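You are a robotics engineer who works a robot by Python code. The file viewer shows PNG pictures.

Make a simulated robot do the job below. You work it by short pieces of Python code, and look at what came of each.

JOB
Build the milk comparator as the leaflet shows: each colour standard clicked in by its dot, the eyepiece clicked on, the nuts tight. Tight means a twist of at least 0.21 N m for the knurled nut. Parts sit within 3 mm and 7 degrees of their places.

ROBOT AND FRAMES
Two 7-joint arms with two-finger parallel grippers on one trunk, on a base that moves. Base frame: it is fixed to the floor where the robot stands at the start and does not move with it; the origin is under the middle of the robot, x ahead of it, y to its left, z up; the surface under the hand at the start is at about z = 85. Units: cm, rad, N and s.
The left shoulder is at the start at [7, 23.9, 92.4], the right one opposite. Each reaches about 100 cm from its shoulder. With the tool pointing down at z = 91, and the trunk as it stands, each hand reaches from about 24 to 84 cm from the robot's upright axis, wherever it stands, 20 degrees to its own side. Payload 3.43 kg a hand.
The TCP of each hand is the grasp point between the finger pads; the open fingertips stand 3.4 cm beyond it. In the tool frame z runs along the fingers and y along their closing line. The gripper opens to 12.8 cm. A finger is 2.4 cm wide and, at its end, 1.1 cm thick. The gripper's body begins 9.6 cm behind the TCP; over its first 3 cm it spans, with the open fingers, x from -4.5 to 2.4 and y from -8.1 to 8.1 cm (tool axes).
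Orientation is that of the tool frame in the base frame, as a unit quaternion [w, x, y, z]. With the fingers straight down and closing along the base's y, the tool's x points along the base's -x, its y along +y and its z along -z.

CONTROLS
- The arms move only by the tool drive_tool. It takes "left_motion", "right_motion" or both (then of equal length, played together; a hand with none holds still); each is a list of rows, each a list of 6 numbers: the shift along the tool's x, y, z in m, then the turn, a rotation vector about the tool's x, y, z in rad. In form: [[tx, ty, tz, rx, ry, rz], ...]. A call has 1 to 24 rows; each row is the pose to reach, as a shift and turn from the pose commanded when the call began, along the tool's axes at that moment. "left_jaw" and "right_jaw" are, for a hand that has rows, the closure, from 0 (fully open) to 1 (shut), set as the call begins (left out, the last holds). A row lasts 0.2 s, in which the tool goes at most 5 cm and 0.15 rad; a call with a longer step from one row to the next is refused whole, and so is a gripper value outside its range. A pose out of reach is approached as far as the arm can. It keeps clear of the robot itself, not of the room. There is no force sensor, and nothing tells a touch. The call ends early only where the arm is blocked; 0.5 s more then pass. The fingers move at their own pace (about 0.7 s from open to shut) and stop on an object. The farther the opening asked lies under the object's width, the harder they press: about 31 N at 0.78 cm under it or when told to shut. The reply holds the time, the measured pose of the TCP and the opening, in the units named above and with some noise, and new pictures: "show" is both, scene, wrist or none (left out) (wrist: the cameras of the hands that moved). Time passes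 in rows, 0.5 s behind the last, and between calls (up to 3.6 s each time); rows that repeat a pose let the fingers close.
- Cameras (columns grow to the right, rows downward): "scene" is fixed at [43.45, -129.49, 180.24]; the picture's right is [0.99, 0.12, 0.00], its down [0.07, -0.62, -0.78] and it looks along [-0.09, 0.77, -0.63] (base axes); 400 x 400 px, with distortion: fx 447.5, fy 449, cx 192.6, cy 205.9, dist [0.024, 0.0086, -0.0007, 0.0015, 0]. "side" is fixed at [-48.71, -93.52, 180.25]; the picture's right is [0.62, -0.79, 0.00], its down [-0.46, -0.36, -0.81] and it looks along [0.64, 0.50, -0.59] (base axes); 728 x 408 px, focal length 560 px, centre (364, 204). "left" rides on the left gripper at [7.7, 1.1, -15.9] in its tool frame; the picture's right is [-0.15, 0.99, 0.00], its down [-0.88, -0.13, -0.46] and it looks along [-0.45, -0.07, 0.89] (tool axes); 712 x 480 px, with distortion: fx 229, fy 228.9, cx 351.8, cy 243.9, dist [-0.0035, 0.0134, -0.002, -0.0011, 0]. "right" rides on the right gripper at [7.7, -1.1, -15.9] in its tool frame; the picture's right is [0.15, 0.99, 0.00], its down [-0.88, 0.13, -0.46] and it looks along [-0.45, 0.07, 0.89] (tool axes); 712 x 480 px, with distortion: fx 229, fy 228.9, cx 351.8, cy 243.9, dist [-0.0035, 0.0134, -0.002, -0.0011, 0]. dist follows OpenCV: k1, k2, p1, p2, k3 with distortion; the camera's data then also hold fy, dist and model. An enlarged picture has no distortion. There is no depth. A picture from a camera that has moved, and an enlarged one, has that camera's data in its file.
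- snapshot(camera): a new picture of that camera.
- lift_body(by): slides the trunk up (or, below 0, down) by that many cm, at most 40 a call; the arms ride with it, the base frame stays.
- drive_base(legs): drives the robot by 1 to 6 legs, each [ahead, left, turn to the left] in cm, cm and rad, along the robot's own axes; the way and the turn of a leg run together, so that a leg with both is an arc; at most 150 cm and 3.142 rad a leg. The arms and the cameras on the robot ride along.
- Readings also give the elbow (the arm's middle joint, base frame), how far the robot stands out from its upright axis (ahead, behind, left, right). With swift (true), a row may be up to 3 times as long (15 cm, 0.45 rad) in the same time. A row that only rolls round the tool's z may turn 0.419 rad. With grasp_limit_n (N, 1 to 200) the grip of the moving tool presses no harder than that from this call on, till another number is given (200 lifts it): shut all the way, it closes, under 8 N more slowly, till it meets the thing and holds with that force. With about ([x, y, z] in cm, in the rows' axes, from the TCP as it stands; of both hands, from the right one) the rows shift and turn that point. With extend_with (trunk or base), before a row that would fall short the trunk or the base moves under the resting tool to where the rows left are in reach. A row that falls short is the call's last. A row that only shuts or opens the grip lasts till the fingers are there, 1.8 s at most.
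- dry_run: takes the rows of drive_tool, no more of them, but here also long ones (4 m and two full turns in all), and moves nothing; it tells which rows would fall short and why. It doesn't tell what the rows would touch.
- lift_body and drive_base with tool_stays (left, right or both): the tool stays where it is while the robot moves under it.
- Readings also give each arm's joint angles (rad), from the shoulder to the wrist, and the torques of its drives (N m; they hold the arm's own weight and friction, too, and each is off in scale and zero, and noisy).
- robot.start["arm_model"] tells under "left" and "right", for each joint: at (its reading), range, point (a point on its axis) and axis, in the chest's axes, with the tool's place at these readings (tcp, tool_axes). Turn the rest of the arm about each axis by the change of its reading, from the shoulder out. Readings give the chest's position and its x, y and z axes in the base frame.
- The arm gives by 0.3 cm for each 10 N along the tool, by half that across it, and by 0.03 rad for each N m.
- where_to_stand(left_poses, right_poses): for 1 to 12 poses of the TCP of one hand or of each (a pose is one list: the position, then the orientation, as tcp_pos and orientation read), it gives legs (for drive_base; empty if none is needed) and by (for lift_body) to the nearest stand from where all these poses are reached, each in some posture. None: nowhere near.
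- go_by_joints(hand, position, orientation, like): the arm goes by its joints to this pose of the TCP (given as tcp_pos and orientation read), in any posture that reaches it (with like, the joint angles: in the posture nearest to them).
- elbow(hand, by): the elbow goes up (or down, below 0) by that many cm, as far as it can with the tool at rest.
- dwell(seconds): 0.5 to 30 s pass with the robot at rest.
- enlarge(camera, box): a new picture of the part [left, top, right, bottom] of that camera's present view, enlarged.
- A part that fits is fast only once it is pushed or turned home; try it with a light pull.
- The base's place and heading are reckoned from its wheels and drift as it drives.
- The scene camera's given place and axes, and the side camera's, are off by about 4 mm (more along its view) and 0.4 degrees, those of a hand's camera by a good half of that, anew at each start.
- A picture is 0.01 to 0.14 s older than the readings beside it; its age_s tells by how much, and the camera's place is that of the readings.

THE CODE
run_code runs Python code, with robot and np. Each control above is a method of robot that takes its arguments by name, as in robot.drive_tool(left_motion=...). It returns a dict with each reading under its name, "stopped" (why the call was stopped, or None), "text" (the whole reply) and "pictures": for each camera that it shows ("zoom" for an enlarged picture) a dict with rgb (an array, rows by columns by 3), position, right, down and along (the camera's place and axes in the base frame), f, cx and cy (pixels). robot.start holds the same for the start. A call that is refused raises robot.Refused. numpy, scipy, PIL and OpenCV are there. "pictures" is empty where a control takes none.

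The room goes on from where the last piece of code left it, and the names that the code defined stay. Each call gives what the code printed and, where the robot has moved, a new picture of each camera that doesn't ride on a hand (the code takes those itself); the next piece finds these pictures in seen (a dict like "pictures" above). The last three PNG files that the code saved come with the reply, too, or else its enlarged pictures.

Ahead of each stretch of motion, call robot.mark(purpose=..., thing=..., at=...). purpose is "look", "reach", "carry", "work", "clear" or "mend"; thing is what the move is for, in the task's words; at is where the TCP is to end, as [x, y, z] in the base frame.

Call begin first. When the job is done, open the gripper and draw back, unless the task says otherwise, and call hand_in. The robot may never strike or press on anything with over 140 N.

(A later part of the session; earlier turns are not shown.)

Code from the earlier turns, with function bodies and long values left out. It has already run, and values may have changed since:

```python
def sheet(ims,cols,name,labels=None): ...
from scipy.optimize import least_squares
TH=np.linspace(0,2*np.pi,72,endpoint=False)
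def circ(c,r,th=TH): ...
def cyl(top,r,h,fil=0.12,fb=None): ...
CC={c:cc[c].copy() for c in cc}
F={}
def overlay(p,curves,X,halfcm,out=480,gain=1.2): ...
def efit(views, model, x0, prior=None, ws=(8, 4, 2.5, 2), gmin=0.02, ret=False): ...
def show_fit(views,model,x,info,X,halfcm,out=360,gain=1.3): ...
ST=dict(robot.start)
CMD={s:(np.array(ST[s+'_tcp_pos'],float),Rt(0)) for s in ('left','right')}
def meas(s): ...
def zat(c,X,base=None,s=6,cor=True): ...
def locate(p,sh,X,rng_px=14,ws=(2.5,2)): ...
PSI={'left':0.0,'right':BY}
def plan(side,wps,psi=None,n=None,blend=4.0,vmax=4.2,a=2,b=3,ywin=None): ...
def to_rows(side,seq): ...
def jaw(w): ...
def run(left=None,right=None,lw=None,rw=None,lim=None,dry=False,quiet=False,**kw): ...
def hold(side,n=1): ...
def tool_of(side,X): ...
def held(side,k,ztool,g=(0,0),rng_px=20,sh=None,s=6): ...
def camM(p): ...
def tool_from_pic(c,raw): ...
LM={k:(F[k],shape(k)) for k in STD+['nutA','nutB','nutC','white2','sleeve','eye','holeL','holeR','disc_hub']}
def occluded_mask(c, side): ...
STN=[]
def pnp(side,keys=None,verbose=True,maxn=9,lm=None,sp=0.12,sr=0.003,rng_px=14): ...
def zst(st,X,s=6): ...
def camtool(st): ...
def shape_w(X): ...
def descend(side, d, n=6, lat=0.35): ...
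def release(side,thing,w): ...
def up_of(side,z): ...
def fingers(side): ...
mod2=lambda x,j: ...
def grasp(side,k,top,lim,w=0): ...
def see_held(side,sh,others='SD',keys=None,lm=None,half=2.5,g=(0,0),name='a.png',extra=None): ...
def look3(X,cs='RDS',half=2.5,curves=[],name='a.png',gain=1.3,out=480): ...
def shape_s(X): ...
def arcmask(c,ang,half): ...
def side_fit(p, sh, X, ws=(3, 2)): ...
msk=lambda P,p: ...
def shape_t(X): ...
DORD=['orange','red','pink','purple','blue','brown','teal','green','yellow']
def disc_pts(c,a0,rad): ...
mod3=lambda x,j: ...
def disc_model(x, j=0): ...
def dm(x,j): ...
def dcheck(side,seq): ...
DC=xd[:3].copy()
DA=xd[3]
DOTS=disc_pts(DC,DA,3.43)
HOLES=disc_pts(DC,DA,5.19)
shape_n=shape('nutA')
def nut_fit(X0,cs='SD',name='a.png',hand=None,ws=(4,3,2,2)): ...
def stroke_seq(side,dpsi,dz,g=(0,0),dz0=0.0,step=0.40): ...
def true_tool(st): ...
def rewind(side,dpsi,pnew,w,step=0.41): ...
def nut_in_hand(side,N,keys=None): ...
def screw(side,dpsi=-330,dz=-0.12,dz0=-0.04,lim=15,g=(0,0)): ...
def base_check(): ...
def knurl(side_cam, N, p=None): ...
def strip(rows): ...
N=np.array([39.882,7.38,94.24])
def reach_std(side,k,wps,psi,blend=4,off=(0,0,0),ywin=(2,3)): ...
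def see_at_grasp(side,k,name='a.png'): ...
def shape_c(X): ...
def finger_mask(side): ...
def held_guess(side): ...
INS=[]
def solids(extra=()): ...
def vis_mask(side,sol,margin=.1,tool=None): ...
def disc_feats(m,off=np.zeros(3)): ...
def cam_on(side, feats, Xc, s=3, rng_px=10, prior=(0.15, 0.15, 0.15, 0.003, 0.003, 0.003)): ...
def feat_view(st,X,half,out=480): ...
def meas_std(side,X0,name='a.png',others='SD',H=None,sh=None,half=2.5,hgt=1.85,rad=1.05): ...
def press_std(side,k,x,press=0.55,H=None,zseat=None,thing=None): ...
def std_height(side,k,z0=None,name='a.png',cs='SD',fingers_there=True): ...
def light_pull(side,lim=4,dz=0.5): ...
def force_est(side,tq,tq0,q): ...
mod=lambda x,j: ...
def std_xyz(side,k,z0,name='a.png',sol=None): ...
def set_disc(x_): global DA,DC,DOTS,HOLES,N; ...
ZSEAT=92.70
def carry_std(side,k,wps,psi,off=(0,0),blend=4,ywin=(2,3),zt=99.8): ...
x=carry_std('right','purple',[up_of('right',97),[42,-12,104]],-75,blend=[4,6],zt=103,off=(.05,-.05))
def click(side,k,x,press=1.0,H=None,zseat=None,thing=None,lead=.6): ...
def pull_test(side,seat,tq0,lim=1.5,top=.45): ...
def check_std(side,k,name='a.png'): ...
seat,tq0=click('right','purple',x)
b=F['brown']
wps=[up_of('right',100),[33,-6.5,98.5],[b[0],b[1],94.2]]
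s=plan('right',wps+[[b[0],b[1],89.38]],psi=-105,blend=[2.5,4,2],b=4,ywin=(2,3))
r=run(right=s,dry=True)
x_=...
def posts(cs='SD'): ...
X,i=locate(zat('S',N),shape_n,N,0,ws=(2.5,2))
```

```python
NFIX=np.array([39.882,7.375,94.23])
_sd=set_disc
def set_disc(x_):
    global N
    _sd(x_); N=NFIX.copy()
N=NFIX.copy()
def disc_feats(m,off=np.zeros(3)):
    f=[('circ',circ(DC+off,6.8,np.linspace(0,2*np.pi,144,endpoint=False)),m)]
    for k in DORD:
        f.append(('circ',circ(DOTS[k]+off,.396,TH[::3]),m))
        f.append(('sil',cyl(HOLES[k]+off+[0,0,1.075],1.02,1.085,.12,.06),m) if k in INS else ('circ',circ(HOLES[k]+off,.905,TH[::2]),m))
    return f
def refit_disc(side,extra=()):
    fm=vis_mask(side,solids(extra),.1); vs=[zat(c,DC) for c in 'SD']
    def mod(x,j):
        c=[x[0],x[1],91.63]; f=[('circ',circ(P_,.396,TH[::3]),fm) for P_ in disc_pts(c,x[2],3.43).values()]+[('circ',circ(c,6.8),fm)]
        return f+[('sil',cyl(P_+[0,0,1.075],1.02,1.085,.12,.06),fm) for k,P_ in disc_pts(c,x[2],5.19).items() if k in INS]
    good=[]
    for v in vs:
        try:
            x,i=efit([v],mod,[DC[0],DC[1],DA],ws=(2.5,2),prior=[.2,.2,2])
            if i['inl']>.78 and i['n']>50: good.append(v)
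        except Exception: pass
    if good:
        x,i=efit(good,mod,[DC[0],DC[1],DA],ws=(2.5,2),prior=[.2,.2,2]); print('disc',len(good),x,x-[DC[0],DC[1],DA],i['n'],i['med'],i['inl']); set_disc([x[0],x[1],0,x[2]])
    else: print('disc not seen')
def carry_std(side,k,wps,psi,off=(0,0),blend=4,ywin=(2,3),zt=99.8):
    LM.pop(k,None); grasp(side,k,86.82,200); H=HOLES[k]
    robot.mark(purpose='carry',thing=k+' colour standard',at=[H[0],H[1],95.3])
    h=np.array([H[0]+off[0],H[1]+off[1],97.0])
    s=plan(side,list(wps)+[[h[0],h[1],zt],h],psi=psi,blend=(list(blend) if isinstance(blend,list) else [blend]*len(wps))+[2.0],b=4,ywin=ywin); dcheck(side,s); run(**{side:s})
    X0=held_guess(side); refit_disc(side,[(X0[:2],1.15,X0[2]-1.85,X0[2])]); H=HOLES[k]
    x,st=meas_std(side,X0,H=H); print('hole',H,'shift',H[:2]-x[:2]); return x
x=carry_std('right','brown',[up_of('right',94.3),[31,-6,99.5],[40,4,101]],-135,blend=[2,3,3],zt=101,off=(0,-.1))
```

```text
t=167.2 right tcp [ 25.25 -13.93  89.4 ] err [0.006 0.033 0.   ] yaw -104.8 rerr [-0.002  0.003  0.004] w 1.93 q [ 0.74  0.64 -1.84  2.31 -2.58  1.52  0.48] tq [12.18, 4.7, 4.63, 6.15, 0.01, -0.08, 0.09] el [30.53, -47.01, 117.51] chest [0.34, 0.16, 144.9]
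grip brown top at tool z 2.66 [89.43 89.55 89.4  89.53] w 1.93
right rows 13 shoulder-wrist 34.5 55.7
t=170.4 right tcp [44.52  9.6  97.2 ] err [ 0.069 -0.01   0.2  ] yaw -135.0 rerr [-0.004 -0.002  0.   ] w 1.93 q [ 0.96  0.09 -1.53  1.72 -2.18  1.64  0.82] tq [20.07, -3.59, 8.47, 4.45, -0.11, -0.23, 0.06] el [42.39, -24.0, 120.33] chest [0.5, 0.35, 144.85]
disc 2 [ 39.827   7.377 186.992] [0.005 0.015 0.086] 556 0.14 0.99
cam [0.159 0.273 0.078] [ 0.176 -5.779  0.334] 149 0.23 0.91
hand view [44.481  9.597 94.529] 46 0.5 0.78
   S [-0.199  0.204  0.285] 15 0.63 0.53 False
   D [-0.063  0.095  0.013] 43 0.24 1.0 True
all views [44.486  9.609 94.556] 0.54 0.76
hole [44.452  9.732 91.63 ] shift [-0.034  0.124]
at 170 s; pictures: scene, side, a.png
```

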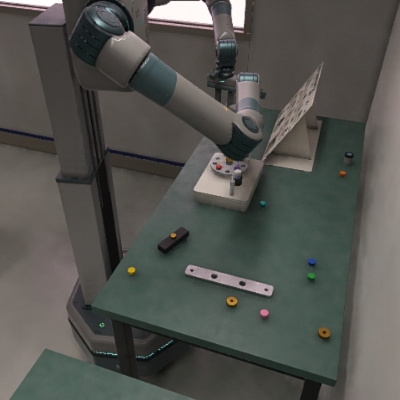

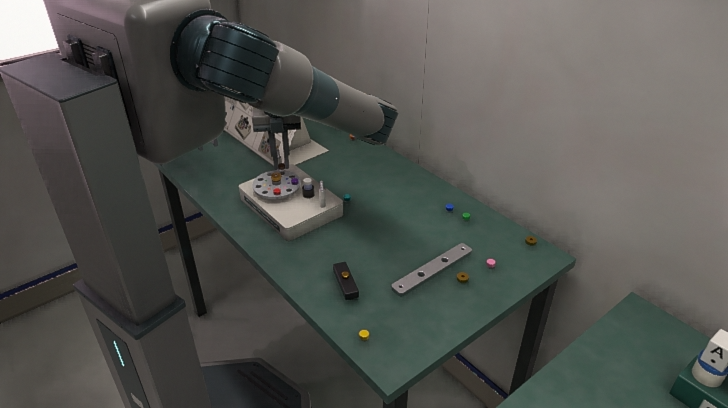

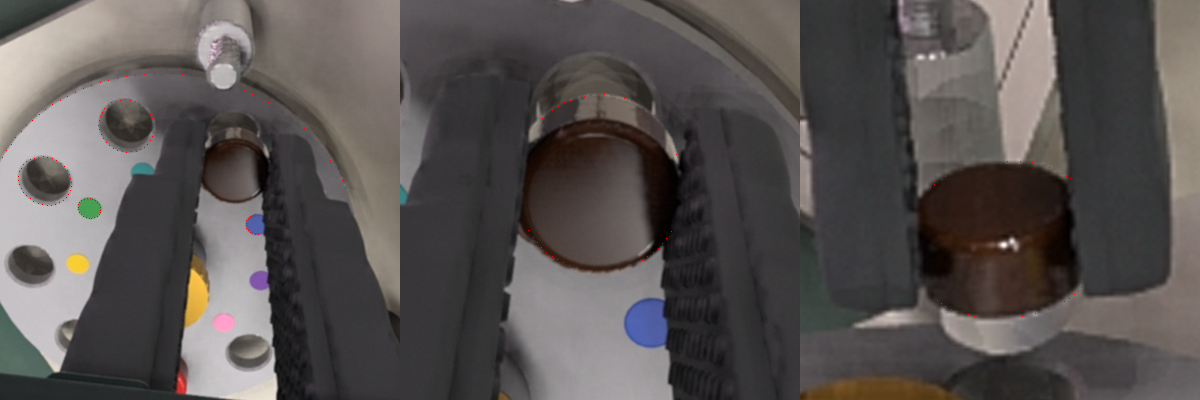

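```python
ds=np.array([s['d'] for s in STN if s['c']=='R']); print(ds.round(4)); dm_=np.median(ds,0); print('median',dm_)
CC['R']=CC['R']+dm_
ds=np.array([s['d'] for s in STN if s['c']=='L' and s['n']>2]); dl=np.median(ds,0); print('left median',dl); CC['L']=CC['L']+dl
def stem_mask(X,fm): return lambda P,p: fm(P,p)&(P[:,2]<X[2]-1.5)&(np.abs((P-X)@p['right'])<0.79)
fm=vis_mask('right',solids(),0); pD=zat('D',x)
mod=lambda y,j:[('sil',cyl(x+y[0]*pD['right']+y[1]*pD['down'],1.02,1.085,.12,.06),fm),('sil',cyl(x+y[0]*pD['right']+y[1]*pD['down']-[0,0,1.1],y[2],y[3],.01,y[4]),stem_mask(x,fm))]
y,i=efit([pD],mod,[0,0,.8,.7,.06],ws=(3,2,2),prior=[1,1,.02,.05,.03]); print(y,i['n'],i['med'],i['inl'])
a=show_fit([pD],mod,y,i,x-[0,0,1],2,600,2)[0]
def vis_mask(side,sol,margin=.1,tool=None):
    p,R=tool or meas(side); w=ST[side+'_gripper_width']/2; ts=np.concatenate([np.arange(.15,4,.15),np.arange(4,18,.4)])
    def m(P,pic):
        d=pic['position']-P; d/=np.linalg.norm(d,axis=1,keepdims=True); Q=P[:,None]+ts[None,:,None]*d[:,None]
        T=(Q-p)@R.as_matrix(); ax,ay,z=np.abs(T[...,0]),np.abs(T[...,1]),T[...,2]
        hid=((ax<1.2+margin+.05)&(ay>w-margin-.05)&(ay<w+margin+np.where(z<-.6,1.8,1.15))&(z<3.45)&(z>-10)).any(1)
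        hid|=((T[...,0]>-4.6)&(T[...,0]<2.4)&(ay<8.3)&(z<-9.4)&(z>-14)).any(1)
        for c,r,z0,z1 in sol:
            inside=(np.linalg.norm(P[:,:2]-c,axis=1)<r+.02)&(P[:,2]>z0-.05)&(P[:,2]<z1+.05)&(r<1.1)
            hid|=((np.linalg.norm(Q[...,:2]-c,axis=2)<r+margin)&(Q[...,2]>z0)&(Q[...,2]<z1+margin)).any(1)&~inside
        return ~hid
    return m
x2,st=meas_std('right',x,H=HOLES['brown'],name='b.png'); sheet([a,feat_view(st,DC,7.5,600)],2,'a.png')
```

```text
[[-0.002  0.048  0.066  0.    -0.002 -0.002]
 [-0.022  0.011 -0.001 -0.     0.    -0.002]
 [ 0.015 -0.01   0.106 -0.     0.001 -0.003]
 [ 0.001  0.089  0.038 -0.001 -0.    -0.004]
 [-0.039 -0.004  0.043 -0.001 -0.001 -0.001]
 [ 0.027  0.099 -0.071 -0.001  0.001 -0.003]
 [-0.087  0.163 -0.08  -0.002  0.001 -0.004]
 [-0.409  0.108  0.128  0.002  0.021 -0.011]
 [ 0.159  0.273  0.078  0.    -0.006  0.   ]]
median [-0.002  0.089  0.043 -0.     0.    -0.003]
left median [-0.062  0.035 -0.047  0.    -0.001 -0.   ]
[-0.076  0.024  0.802  0.703  0.167] 73 0.11 0.95
cam [0.152 0.2   0.04 ] [ 1.907 -5.596  1.166] 301 0.26 0.92
hand view [44.494  9.623 94.584] 49 0.63 0.76
   S [-0.228  0.152  0.225] 16 0.7 0.56 False
   D [-0.079  0.058 -0.036] 43 0.21 1.0 True
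all views [44.487  9.615 94.558] 0.51 0.77
at 170 s; pictures: b.png, a.png
```

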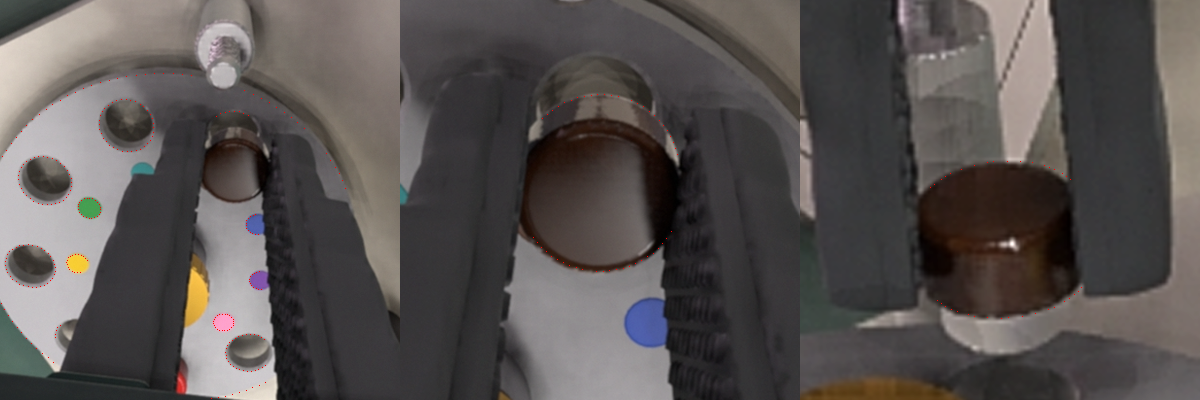

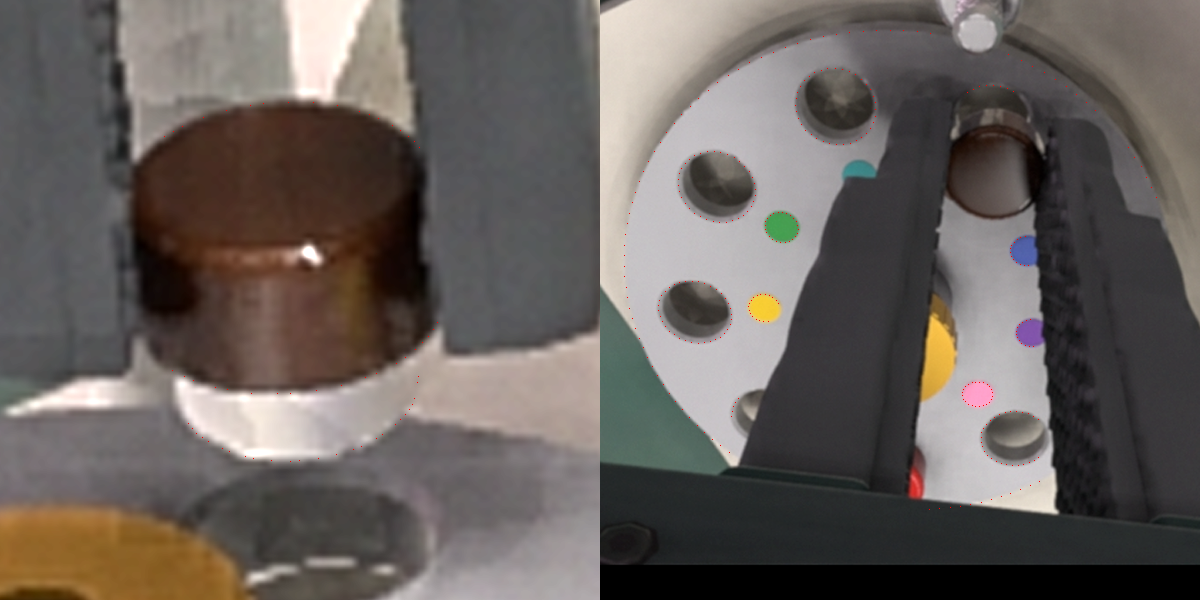

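```python
def shape_c(X): return [('sil',cyl(X,1.025,1.09,.12,.06),None)]
seat,tq0=click('right','brown',np.array([44.46,9.645,94.55])); pull_test('right',seat,tq0); check_std('right','brown')
```

```text
t=172.0 right tcp [44.55  9.64 95.12] err [ 0.107 -0.057  0.97 ] yaw -135.0 rerr [ 0.001 -0.002  0.   ] w 1.94 q [ 0.94  0.08 -1.55  1.68 -2.2   1.6   0.79] tq [12.37, -1.89, 1.93, -0.09, -0.35, -1.17, 0.11] el [41.81, -24.31, 120.04] chest [0.19, 0.15, 144.91]
  push [-1.1 -3.6 23.9]
t=174.8 right tcp [44.45  9.74 95.5 ] err [ 0.007  0.043 -0.1  ] yaw -135.0 rerr [-0.003  0.003  0.   ] w 2.06 q [ 0.95  0.08 -1.55  1.69 -2.19  1.61  0.8 ] tq [22.01, -4.87, 9.78, 4.66, -0.05, -0.03, 0.08] el [41.93, -24.35, 119.7] chest [0.47, 0.3, 144.87]
  pull [ 0.   0.7 -4.5]
cam [0.17  0.134 0.052] [-2.152 -8.704  1.42 ] 257 0.24 0.91
  rise above seat {'H': (-0.02, 54, 0.57), 'S': (0.04, 9, 0.67), 'D': (0.06, 36, 1.0)}
at 175 s; pictures: scene, side, a.png
```

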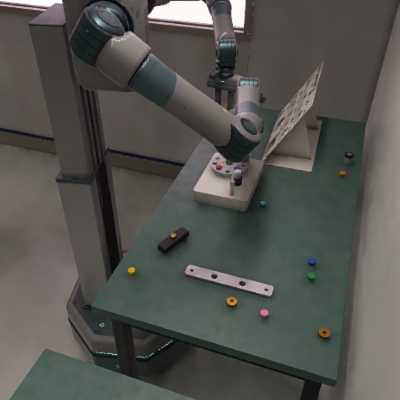

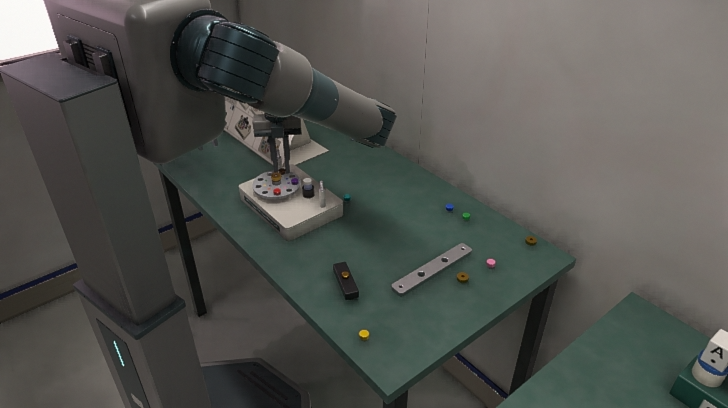

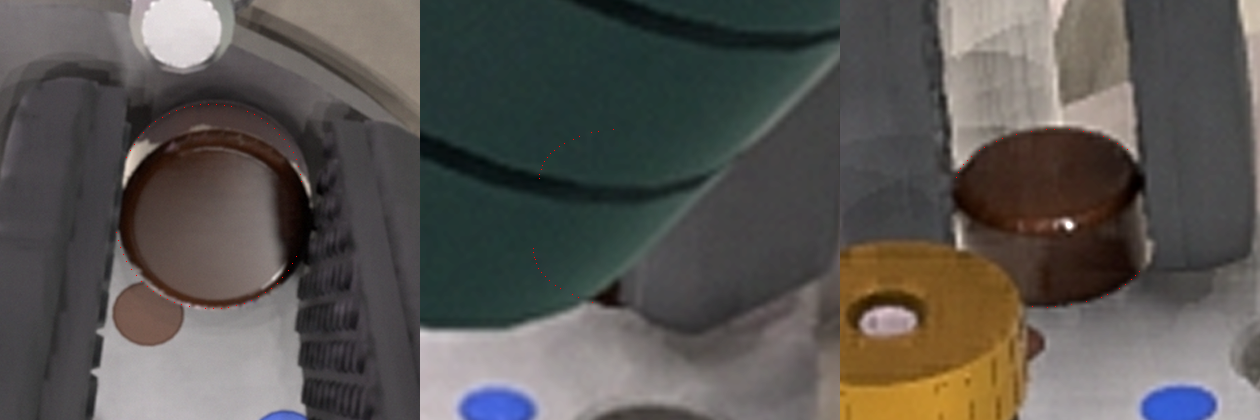

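```python
INS.append('brown'); release('right','brown colour standard',3.4)
b=F['teal']; reach_std('right','teal',[up_of('right',100.5),[b[0],b[1],99.5]],-80,blend=[2.5,4],off=(0,0,.1),ywin=(3,2))
X=tool_of('right',b)
if np.hypot(*X[:2])<.4:
    x=carry_std('right','teal',[up_of('right',100),[44.5,4,101]],-23,blend=[4,3],zt=101,off=(0,0))
```

```text
right rows 13 shoulder-wrist 52.2 57.4
t=178.4 right tcp [52.36 -7.92 89.38] err [-0.019  0.118 -0.02 ] yaw -80.0 rerr [-0.004 -0.002 -0.   ] w 3.49 q [ 1.03  0.42 -1.68  1.64 -2.11  1.31 -0.42] tq [21.36, 0.52, 8.56, 3.44, 0.04, -0.2, 0.06] el [41.23, -38.53, 123.59] chest [0.54, 0.09, 144.97]
teal [0.015 0.153 0.   ] 0.54 0.79 in tool [0.039 0.037 2.547]
t=179.3 right tcp [52.37 -7.87 89.4 ] err [-0.009  0.168  0.   ] yaw -80.0 rerr [ 0.  0. -0.] w 1.92 q [ 1.03  0.42 -1.67  1.64 -2.11  1.3  -0.42] tq [22.23, 1.24, 8.7, 3.83, 0.04, -0.18, 0.06] el [41.23, -38.53, 123.59] chest [0.54, 0.11, 144.96]
grip teal top at tool z 2.61 [89.38 89.45 89.4  89.51] w 1.92
right rows 13 shoulder-wrist 50.7 56.8
t=182.4 right tcp [41.88 12.19 96.94] err [ 0.024  0.036 -0.06 ] yaw -22.7 rerr [0.005 0.003 0.005] w 1.92 q [ 1.15  0.01 -1.79  1.72 -2.02  1.42 -0.95] tq [20.56, -2.92, 9.09, 2.99, -0.08, -0.22, 0.06] el [46.11, -21.3, 126.78] chest [0.55, 0.25, 144.85]
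disc 2 [ 39.826   7.363 187.011] [-0.001 -0.013  0.019] 792 0.12 1.0
cam [-0.118 -0.23   0.031] [-1.264  0.75  -1.516] 577 0.44 0.88
hand view [41.897 12.164 94.303] 47 0.67 0.66
   S [-0.071  0.016  0.031] 22 0.19 1.0 True
   D [0.023 0.041 0.06 ] 16 0.14 1.0 True
all views [41.85  12.156 94.407] 0.39 0.87
hole [41.853 12.141 91.63 ] shift [ 0.003 -0.015]
at 182 s; pictures: scene, side, a.png
```

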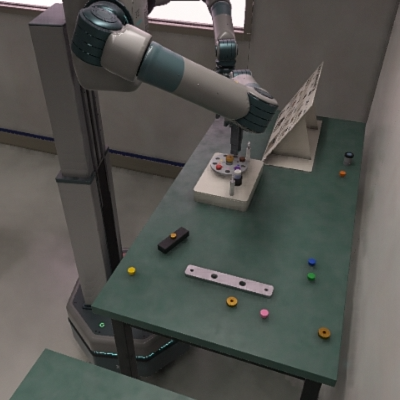

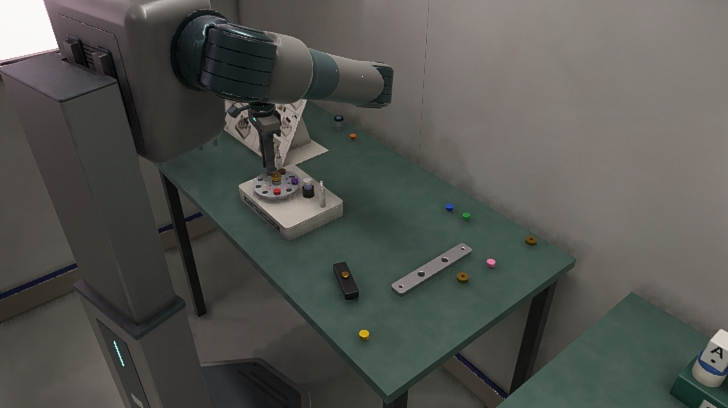

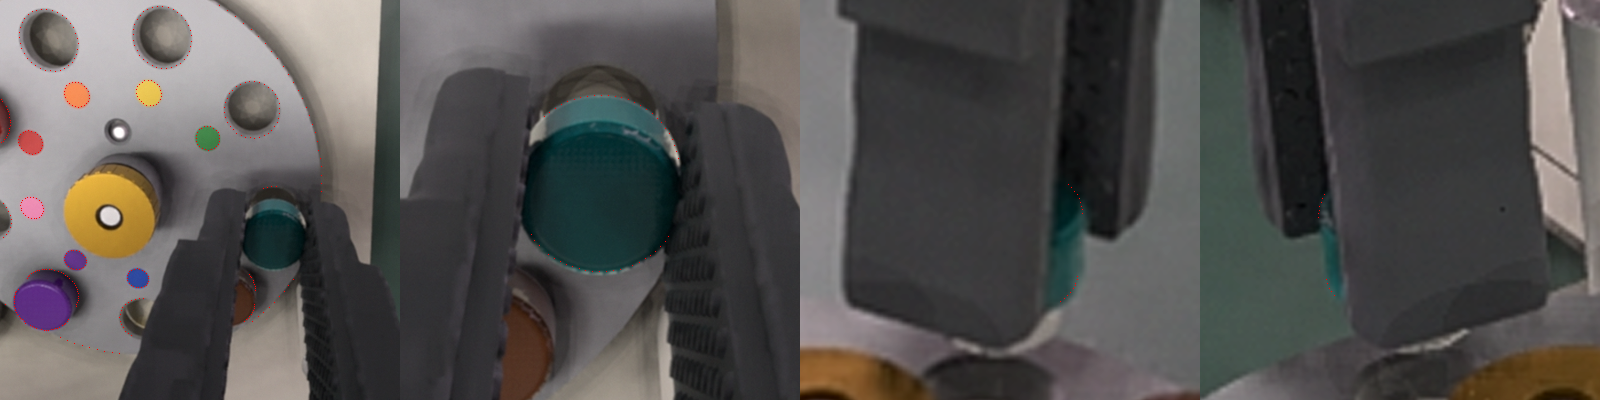

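```python
seat,tq0=click('right','teal',x); pull_test('right',seat,tq0); check_std('right','teal')
```

```text
t=184.1 right tcp [41.86 12.07 95.28] err [ 0.001 -0.069  0.987] yaw -22.8 rerr [-0.002  0.002  0.003] w 1.92 q [ 1.13  0.   -1.81  1.68 -2.04  1.4  -0.97] tq [13.13, -1.59, 2.43, -0.28, -0.49, -0.95, 0.04] el [45.19, -20.74, 126.21] chest [0.3, 0.19, 144.85]
  push [-0.9 -3.  23.2]
t=186.9 right tcp [41.83 12.07 95.69] err [-0.029 -0.069 -0.053] yaw -22.8 rerr [-0.001  0.004  0.003] w 2.09 q [ 1.14  0.   -1.81  1.7  -2.04  1.41 -0.96] tq [21.56, -4.14, 9.7, 3.77, 0.45, 0.16, 0.06] el [45.55, -21.01, 126.19] chest [0.49, 0.22, 144.89]
  pull [ 1.6  1.7 -4.6]
cam [ 0.021 -0.191  0.222] [-1.216 -0.701 -6.764] 538 0.48 0.83
  rise above seat {'H': (0.13, 41, 0.83), 'S': (0.03, 25, 1.0), 'D': (0.09, 20, 0.8)}
at 187 s; pictures: scene, side, a.png
```

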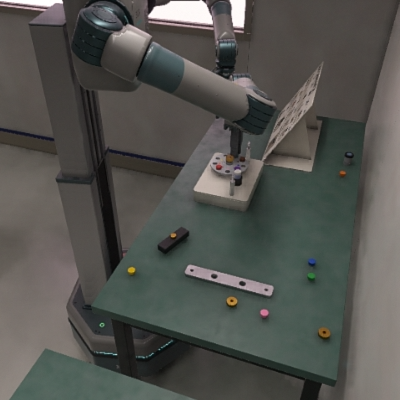

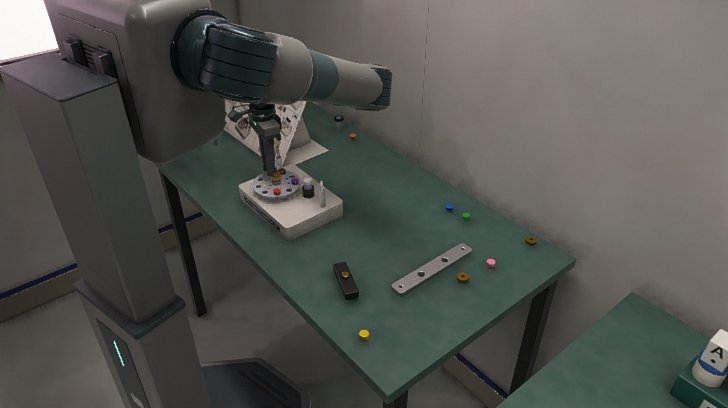

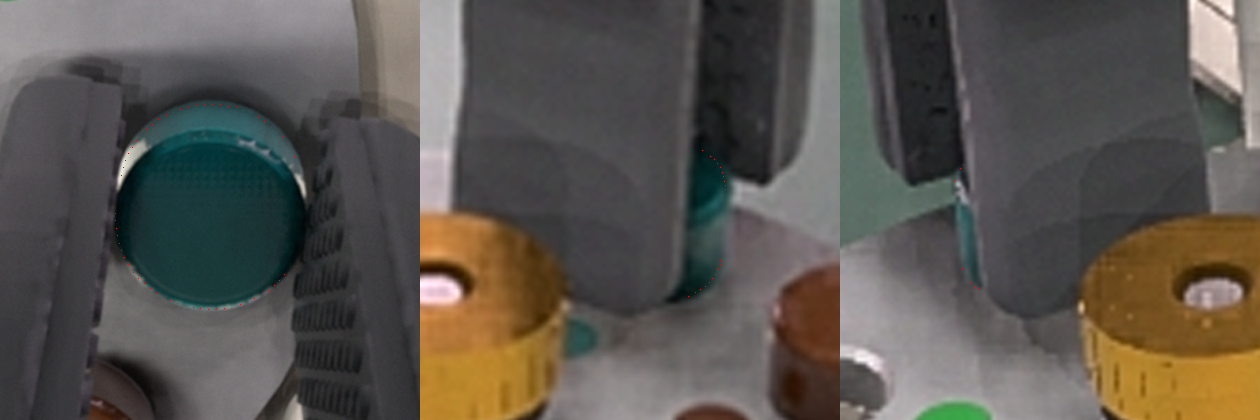

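```python
INS.append('teal'); release('right','teal colour standard',3.4)
b=F['green']; reach_std('right','green',[up_of('right',101.5),[50,-6,101],[b[0],b[1],95]],-45,blend=[3,6,3.5],off=(0,0,.1),ywin=(3,3))
X=tool_of('right',b)
if np.hypot(*X[:2])<.4:
    x=carry_std('right','green',[up_of('right',96),[50,-10,103],[41,7,102]],17,blend=[4,6,3],zt=101,off=(0,0))
```

```text
right rows 19 shoulder-wrist 50.6 68.6
t=191.8 right tcp [ 65.83 -39.63  89.44] err [0.068 0.007 0.04 ] yaw -45.0 rerr [-0.002  0.001 -0.   ] w 3.34 q [ 1.13  0.72 -1.68  1.13 -1.72  1.06 -1.89] tq [22.9, 4.87, 7.85, 0.46, -0.05, -0.2, 0.06] el [37.95, -50.06, 130.12] chest [0.61, -0.07, 145.16]
green [0.074 0.126 0.   ] 0.39 0.83 in tool [0.082 0.093 2.617]
t=192.4 right tcp [ 65.84 -39.65  89.39] err [ 0.078 -0.013 -0.01 ] yaw -45.0 rerr [-0.002  0.001 -0.   ] w 1.95 q [ 1.13  0.72 -1.68  1.13 -1.72  1.06 -1.89] tq [23.42, 5.08, 7.94, 0.86, 0.0, -0.1, 0.13] el [37.81, -49.75, 130.12] chest [0.61, -0.06, 145.16]
grip green top at tool z 2.62 [89.44 89.49 89.39 89.44] w 1.95
right rows 20 shoulder-wrist 48.1 67.8
t=196.9 right tcp [38.26 12.3  97.  ] err [-0.048 -0.026  0.   ] yaw 16.9 rerr [ 0.    -0.002 -0.002] w 1.95 q [ 1.18 -0.02 -1.87  1.8  -2.02  1.4  -1.52] tq [20.01, -3.44, 9.14, 3.3, -0.08, -0.22, 0.11] el [46.14, -19.99, 127.81] chest [0.44, 0.27, 144.82]
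disc 2 [ 39.85    7.371 186.785] [ 0.024  0.007 -0.226] 882 0.12 0.99
cam [ 0.068 -0.188  0.022] [-3.267  0.023 -0.595] 580 0.41 0.92
hand view [38.211 12.292 94.322] 46 0.63 0.7
   S [-0.003  0.046  0.057] 18 0.12 1.0 True
   D [0.018 0.031 0.046] 34 0.09 1.0 True
all views [38.179 12.284 94.406] 0.34 0.9
hole [38.352 12.34  91.63 ] shift [0.173 0.055]
at 197 s; pictures: scene, side, a.png
```

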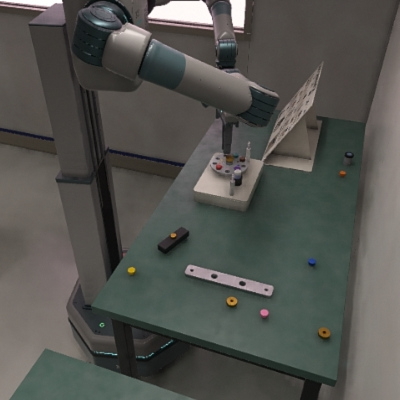

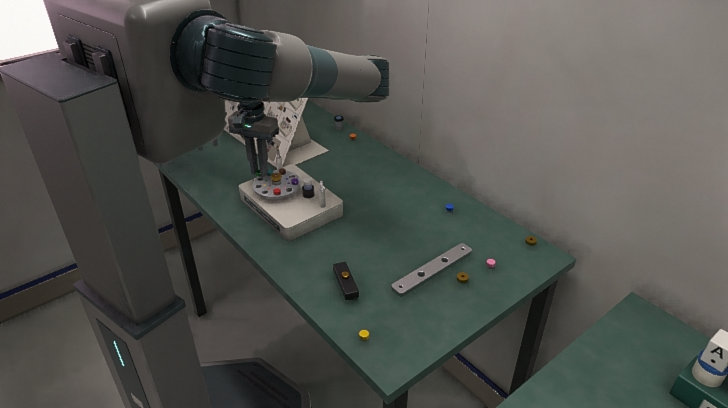

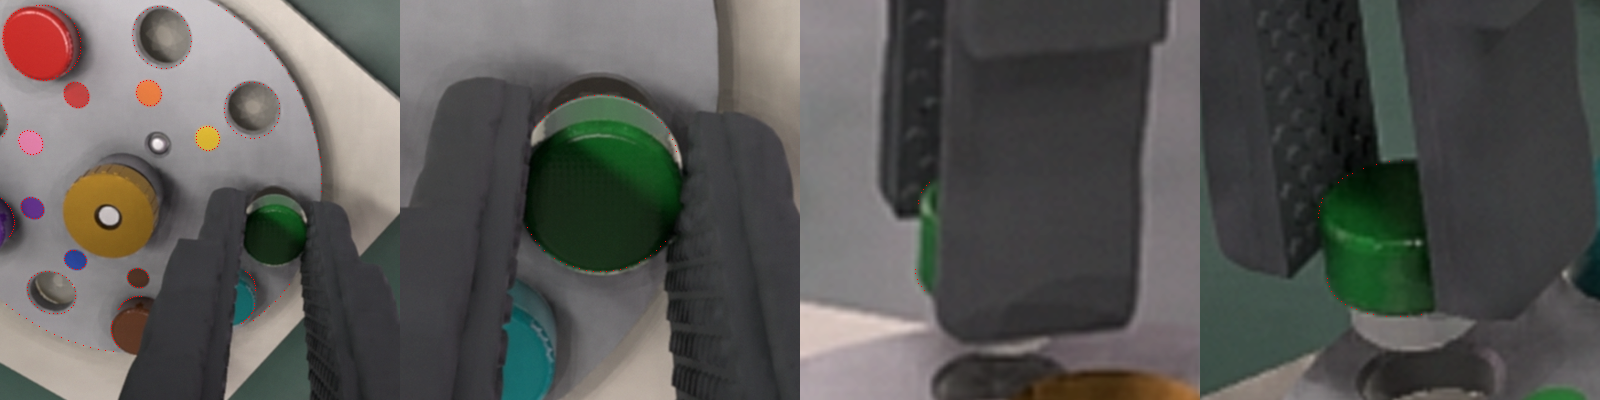

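```python
seat,tq0=click('right','green',x); pull_test('right',seat,tq0); check_std('right','green')
```

```text
t=198.6 right tcp [38.52 12.42 95.23] err [0.04  0.038 0.936] yaw 16.9 rerr [ 0.    -0.002 -0.002] w 1.95 q [ 1.16 -0.03 -1.88  1.75 -2.04  1.38 -1.54] tq [12.81, -1.49, 2.7, -0.26, -0.38, -1.04, 0.06] el [45.62, -19.57, 126.87] chest [0.44, 0.23, 144.87]
  push [-0.4 -3.3 24. ]
t=201.2 right tcp [38.54 12.39 95.65] err [ 0.06   0.008 -0.094] yaw 16.8 rerr [ 0.001 -0.004 -0.004] w 2.03 q [ 1.17 -0.02 -1.88  1.77 -2.04  1.38 -1.53] tq [21.27, -4.32, 10.06, 3.8, 0.3, 0.02, 0.04] el [45.86, -19.72, 127.17] chest [0.5, 0.31, 144.86]
  pull [ 0.9  1.2 -4.5]
cam [ 0.153 -0.293  0.006] [ -3.065  -3.075 -13.156] 575 0.46 0.89
  rise above seat {'H': (0.12, 50, 0.78), 'S': (0.14, 20, 0.85), 'D': (0.13, 42, 0.98)}
at 201 s; pictures: scene, side, a.png
```

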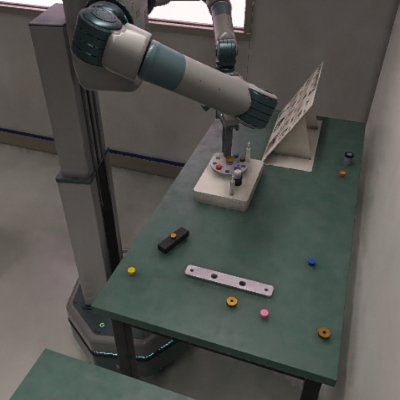

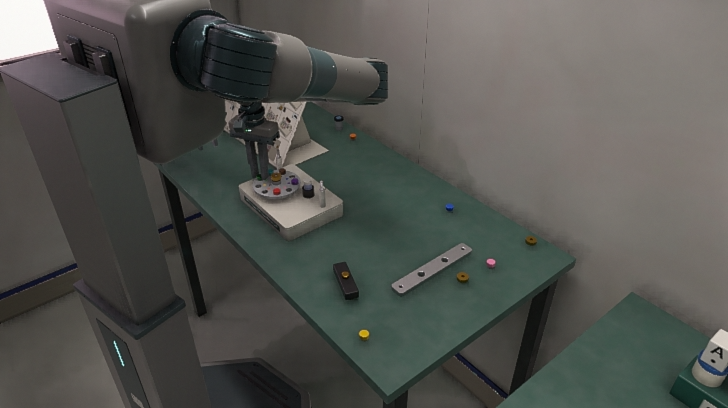

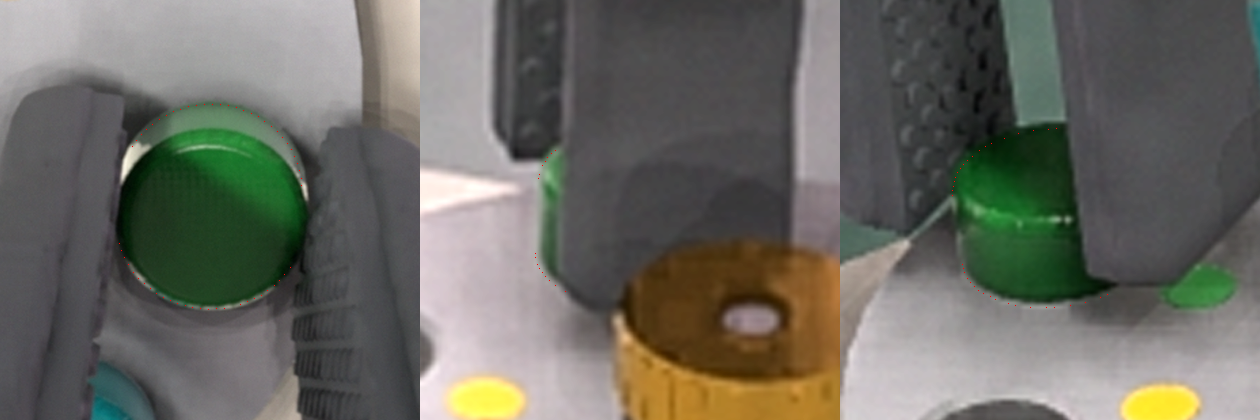

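```python
INS.append('green'); release('right','green colour standard',3.4)
b=F['blue']; reach_std('right','blue',[up_of('right',101.5),[49,-6,101.5],[b[0],b[1],95]],-50,blend=[3,6,3.5],off=(-.05,0,.1),ywin=(3,3))
X=tool_of('right',b)
if np.hypot(*X[:2])<.4:
    x=carry_std('right','blue',[up_of('right',96),[52,-8,102]],-103,blend=[4,6],zt=101,off=(0,0))
```

```text
right rows 19 shoulder-wrist 49.1 67.9
t=206.2 right tcp [ 66.4  -33.88  89.38] err [-0.003 -0.029 -0.02 ] yaw -50.1 rerr [ 0.004  0.005 -0.001] w 3.45 q [ 1.12  0.65 -1.66  1.16 -1.77  1.1  -1.7 ] tq [24.13, 4.91, 7.97, 1.33, -0.07, -0.19, 0.15] el [39.09, -47.14, 129.25] chest [0.53, 0.0, 144.88]
blue [0.177 0.028 0.   ] 0.35 0.69 in tool [-0.121  0.214  2.551]
t=207.0 right tcp [ 66.46 -33.96  89.23] err [ 0.057 -0.109 -0.17 ] yaw -50.1 rerr [ 0.004  0.005 -0.001] w 1.94 q [ 1.12  0.65 -1.66  1.16 -1.77  1.1  -1.7 ] tq [23.77, 4.29, 8.22, 1.2, -0.01, -0.16, 0.15] el [39.09, -47.14, 129.25] chest [0.54, 0.0, 144.88]
grip blue top at tool z 2.56 [89.38 89.52 89.23 89.4 ] w 1.94
right rows 16 shoulder-wrist 51.0 67.2
t=210.6 right tcp [44.87  6.22 97.03] err [-0.033  0.036  0.03 ] yaw -102.8 rerr [0.003 0.002 0.004] w 1.94 q [ 1.07  0.16 -1.66  1.78 -2.09  1.51  0.3 ] tq [20.74, -2.0, 8.96, 3.79, -0.06, -0.23, 0.13] el [44.47, -27.64, 124.16] chest [0.57, 0.24, 144.93]
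disc 2 [ 39.862   7.409 186.275] [ 0.012  0.038 -0.509] 846 0.16 0.98
cam [-0.066  0.179  0.059] [-1.108 -1.785 -1.344] 622 0.48 0.83
hand view [44.888  6.222 94.426] 51 0.48 0.78
   S [0.021 0.01  0.01 ] 37 0.35 0.95 True
   D [-0.003  0.018  0.012] 33 0.18 1.0 True
all views [44.891  6.23  94.445] 0.29 0.91
hole [44.904  6.177 91.63 ] shift [ 0.013 -0.052]
at 211 s; pictures: scene, side, a.png
```

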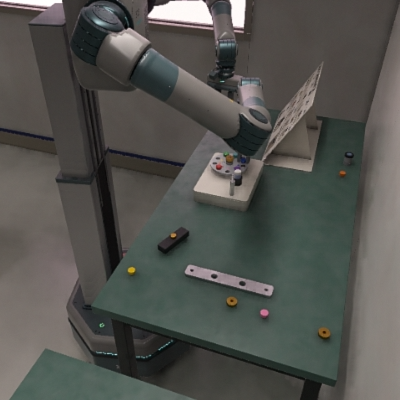

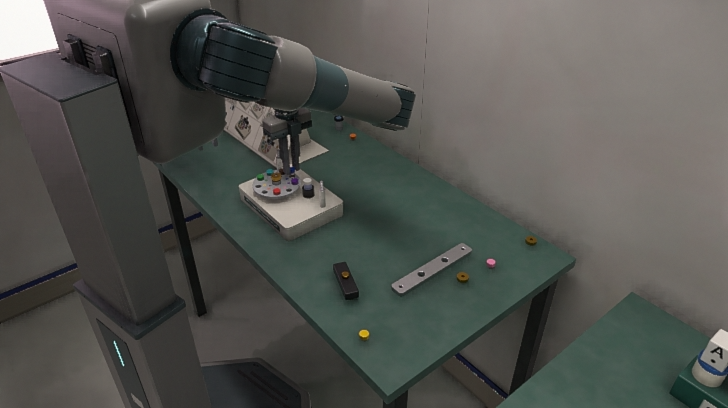

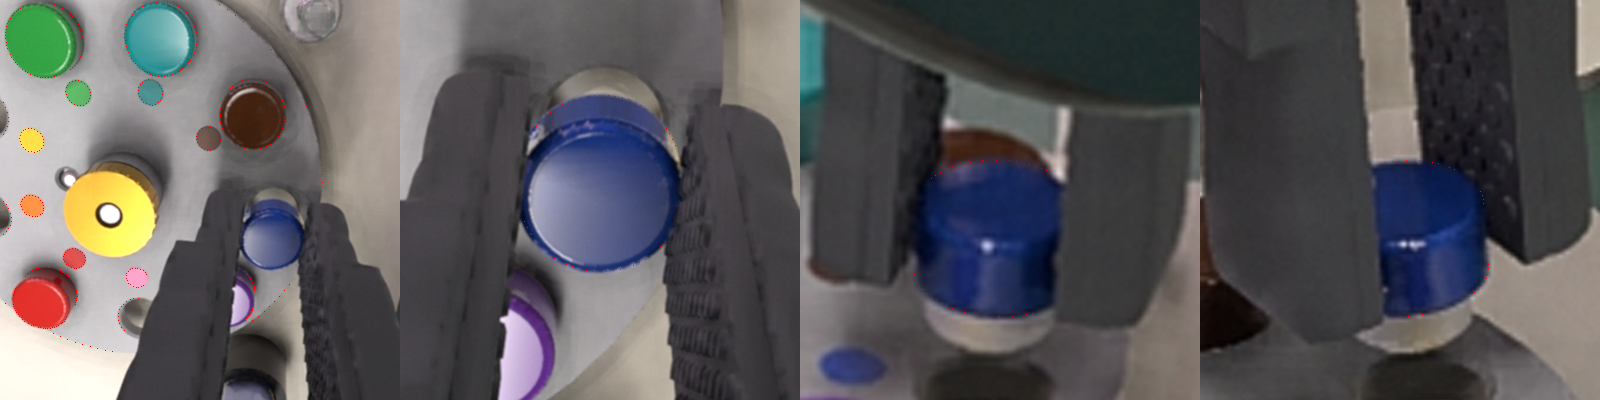

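```python
seat,tq0=click('right','blue',x); pull_test('right',seat,tq0); check_std('right','blue')
```

```text
t=212.2 right tcp [44.93  6.15 95.2 ] err [0.014 0.018 0.945] yaw -102.8 rerr [0.003 0.002 0.004] w 1.94 q [ 1.05  0.16 -1.68  1.74 -2.11  1.48  0.28] tq [13.38, -1.11, 2.31, -0.09, -0.68, -0.9, 0.03] el [44.0, -27.19, 123.39] chest [0.19, 0.08, 145.08]
  push [-2.  -2.8 23.3]
t=214.6 right tcp [44.93  6.14 95.62] err [ 0.014  0.008 -0.085] yaw -102.9 rerr [-0.001  0.004  0.002] w 2.07 q [ 1.05  0.16 -1.67  1.75 -2.11  1.49  0.29] tq [22.74, -3.24, 10.24, 4.03, 0.01, -0.06, 0.05] el [43.95, -27.66, 123.54] chest [0.63, 0.25, 145.08]
  pull [ 0.1  0.6 -4.6]
cam [ 0.24  -0.067  0.173] [ 1.182 -9.348 -1.783] 591 0.46 0.86
  rise above seat {'H': (0.01, 44, 0.52), 'S': (0.03, 41, 0.98), 'D': (0.05, 37, 1.0)}
at 215 s; pictures: scene, side, a.png
```

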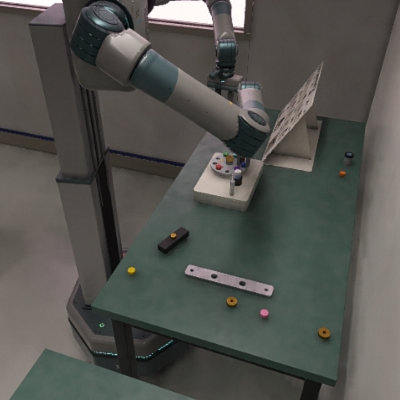

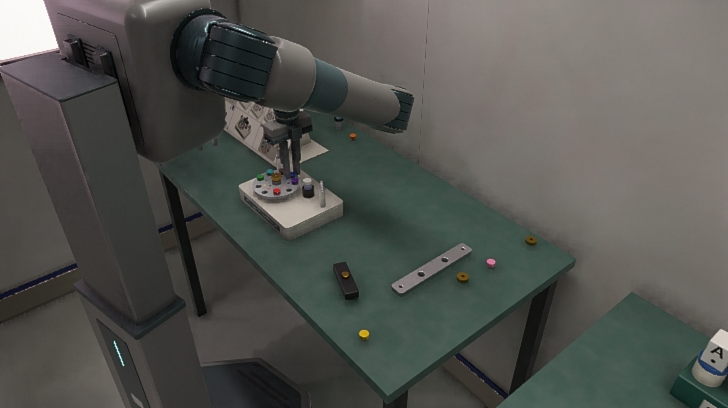

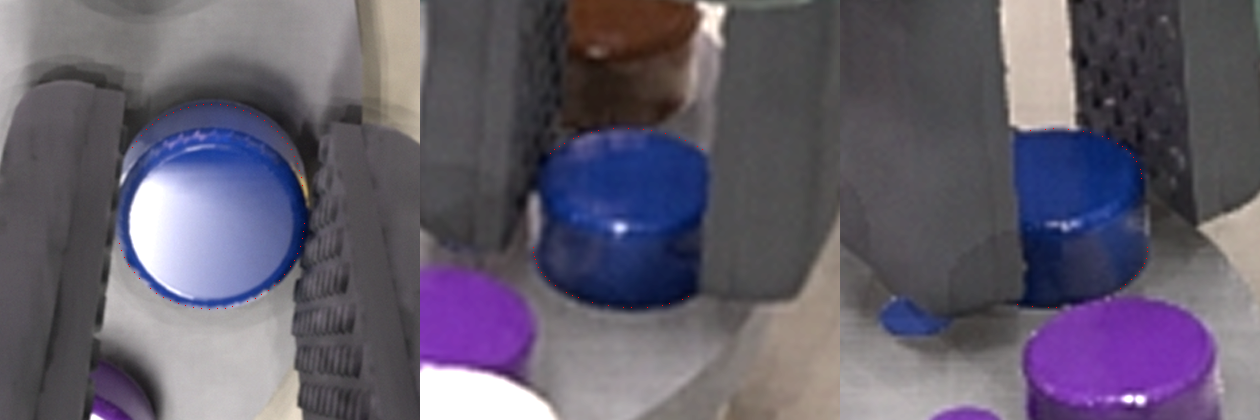

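```python
INS.append('blue'); release('right','blue colour standard',3.4)
b=F['pink']; reach_std('right','pink',[up_of('right',102),[47.5,-11,102],[b[0],b[1],95]],-60,blend=[3,6,3.5],off=(0,0,.1),ywin=(3,3))
X=tool_of('right',b)
if np.hypot(*X[:2])<.4:
    x=carry_std('right','pink',[up_of('right',96),[43,-15,104]],-4,blend=[4,6],zt=103.5,off=(0,0))
```

```text
right rows 20 shoulder-wrist 46.2 63.3
t=220.5 right tcp [ 52.85 -54.18  89.26] err [ 0.151 -0.088 -0.14 ] yaw -60.1 rerr [ 0.     0.004 -0.002] w 3.48 q [ 1.08  1.09 -1.75  1.39 -1.71  0.92 -1.73] tq [17.2, 8.53, 8.09, 0.56, -0.07, -0.04, 0.13] el [26.62, -60.66, 133.63] chest [0.47, -0.16, 144.83]
pink [0.062 0.157 0.   ] 0.58 0.66 in tool [0.251 0.053 2.434]
t=221.0 right tcp [ 52.81 -54.16  89.36] err [ 0.111 -0.068 -0.04 ] yaw -60.0 rerr [ 0.     0.004 -0.   ] w 1.94 q [ 1.08  1.1  -1.75  1.39 -1.71  0.92 -1.73] tq [17.11, 9.2, 8.13, 0.25, 0.07, -0.09, 0.06] el [26.34, -60.59, 133.75] chest [0.47, -0.16, 144.83]
grip pink top at tool z 2.52 [89.26 89.33 89.36 89.39] w 1.94
right rows 20 shoulder-wrist 41.0 62.4
t=225.7 right tcp [39.38  2.33 97.07] err [-0.145  0.1    0.07 ] yaw -3.8 rerr [ 0.006 -0.     0.004] w 1.94 q [ 1.16  0.23 -1.84  1.99 -2.09  1.42 -1.22] tq [19.85, -1.03, 8.69, 3.53, -0.07, -0.22, 0.06] el [45.77, -30.5, 127.23] chest [0.5, 0.13, 144.75]
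disc 2 [ 39.831   7.365 186.347] [-0.031 -0.043  0.071] 833 0.15 0.99
cam [ 0. -0.  0.] [ 0.  0. -0.] 564 0.5 0.82
hand view [39.449  2.319 94.577] 47 0.49 0.66
   S hidden
   D [-0.008  0.007 -0.002] 30 0.3 0.8 False
all views [39.373  2.294 94.772] 0.27 0.87
hole [39.5    2.186 91.63 ] shift [ 0.127 -0.108]
at 226 s; pictures: scene, side, a.png
```

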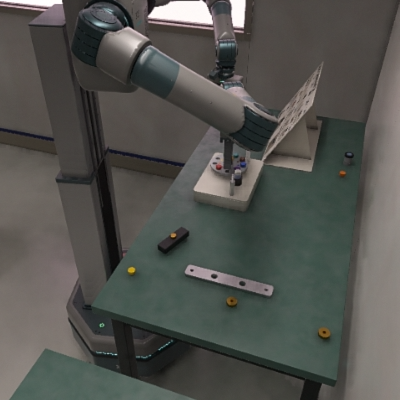

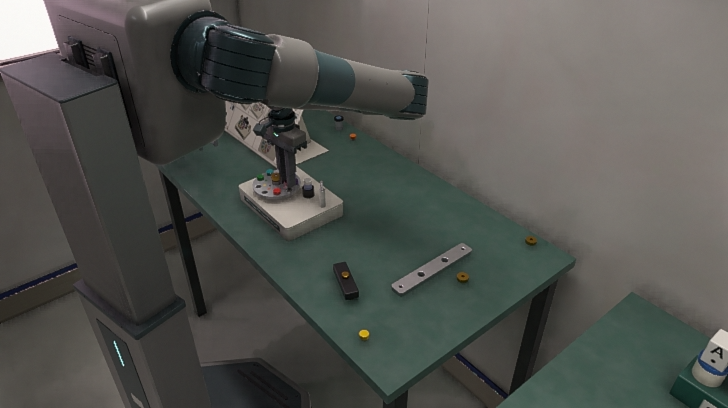

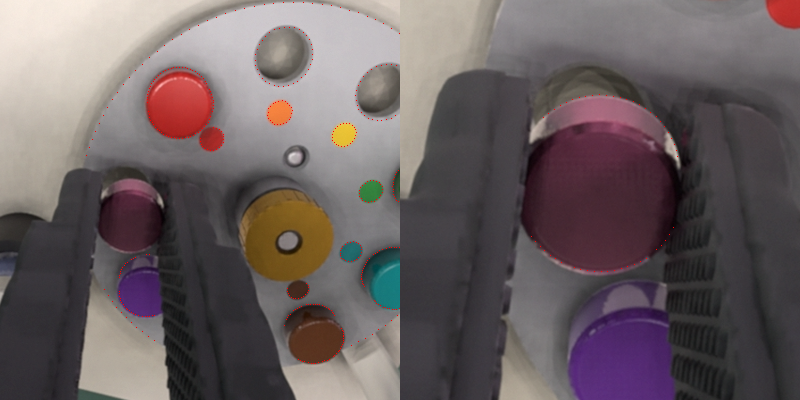

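```python
_ls=least_squares
def least_squares(f,x0,**kw):
    x0=np.array(x0,float); s=_ls(lambda y:f(x0+y),np.zeros(len(x0)),**kw); s.x=x0+s.x; return s
def shape_c(X): return [('sil',cyl(X,1.032,1.09,.12,.06),None)]
x,st=meas_std('right',np.array([39.43,2.3,94.6]),H=HOLES['pink']); print('shift',HOLES['pink'][:2]-x[:2])
```

```text
cam [ 0.023 -0.008  0.086] [ 1.206 -0.038  2.741] 580 0.3 0.88
hand view [39.432  2.324 94.56 ] 47 0.2 0.85
   S hidden
   D [0.016 0.004 0.021] 31 0.19 0.87 True
all views [39.42   2.321 94.592] 0.23 0.88
shift [ 0.081 -0.135]
at 226 s; pictures: a.png
```

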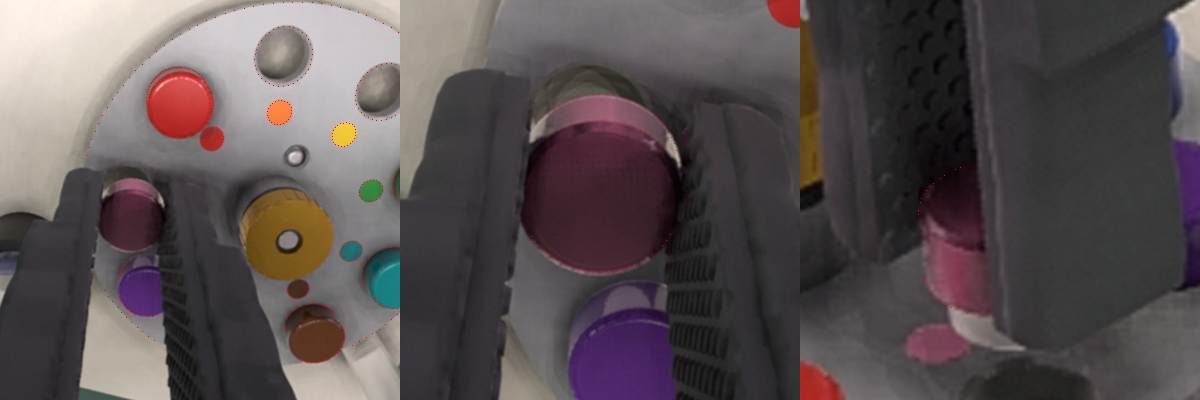

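```python
seat,tq0=click('right','pink',x); pull_test('right',seat,tq0); check_std('right','pink')
```

```text
t=227.3 right tcp [39.59  2.15 95.13] err [-0.016  0.055  1.022] yaw -3.8 rerr [-0.002  0.     0.004] w 1.94 q [ 1.14  0.22 -1.86  1.95 -2.11  1.4  -1.24] tq [13.91, -1.12, 2.54, -0.31, -0.6, -1.07, 0.08] el [45.21, -30.16, 126.06] chest [0.32, 0.08, 144.72]
  push [-1.2 -3.6 23.4]
t=230.2 right tcp [39.64  2.21 95.5 ] err [ 0.034  0.115 -0.058] yaw -3.8 rerr [0.002 0.002 0.004] w 2.1 q [ 1.14  0.22 -1.85  1.96 -2.11  1.4  -1.23] tq [21.32, -1.78, 9.94, 4.63, 0.19, -0.44, 0.05] el [45.21, -30.41, 126.57] chest [0.57, 0.24, 144.67]
  pull [ 1.1 -0.5 -4.7]
cam [-0.104 -0.109 -0.038] [-1.495 -4.439 20.836] 604 0.34 0.87
  rise above seat {'H': (0.12, 53, 0.83), 'D': (0.19, 33, 0.97)}
at 230 s; pictures: scene, side, a.png
```

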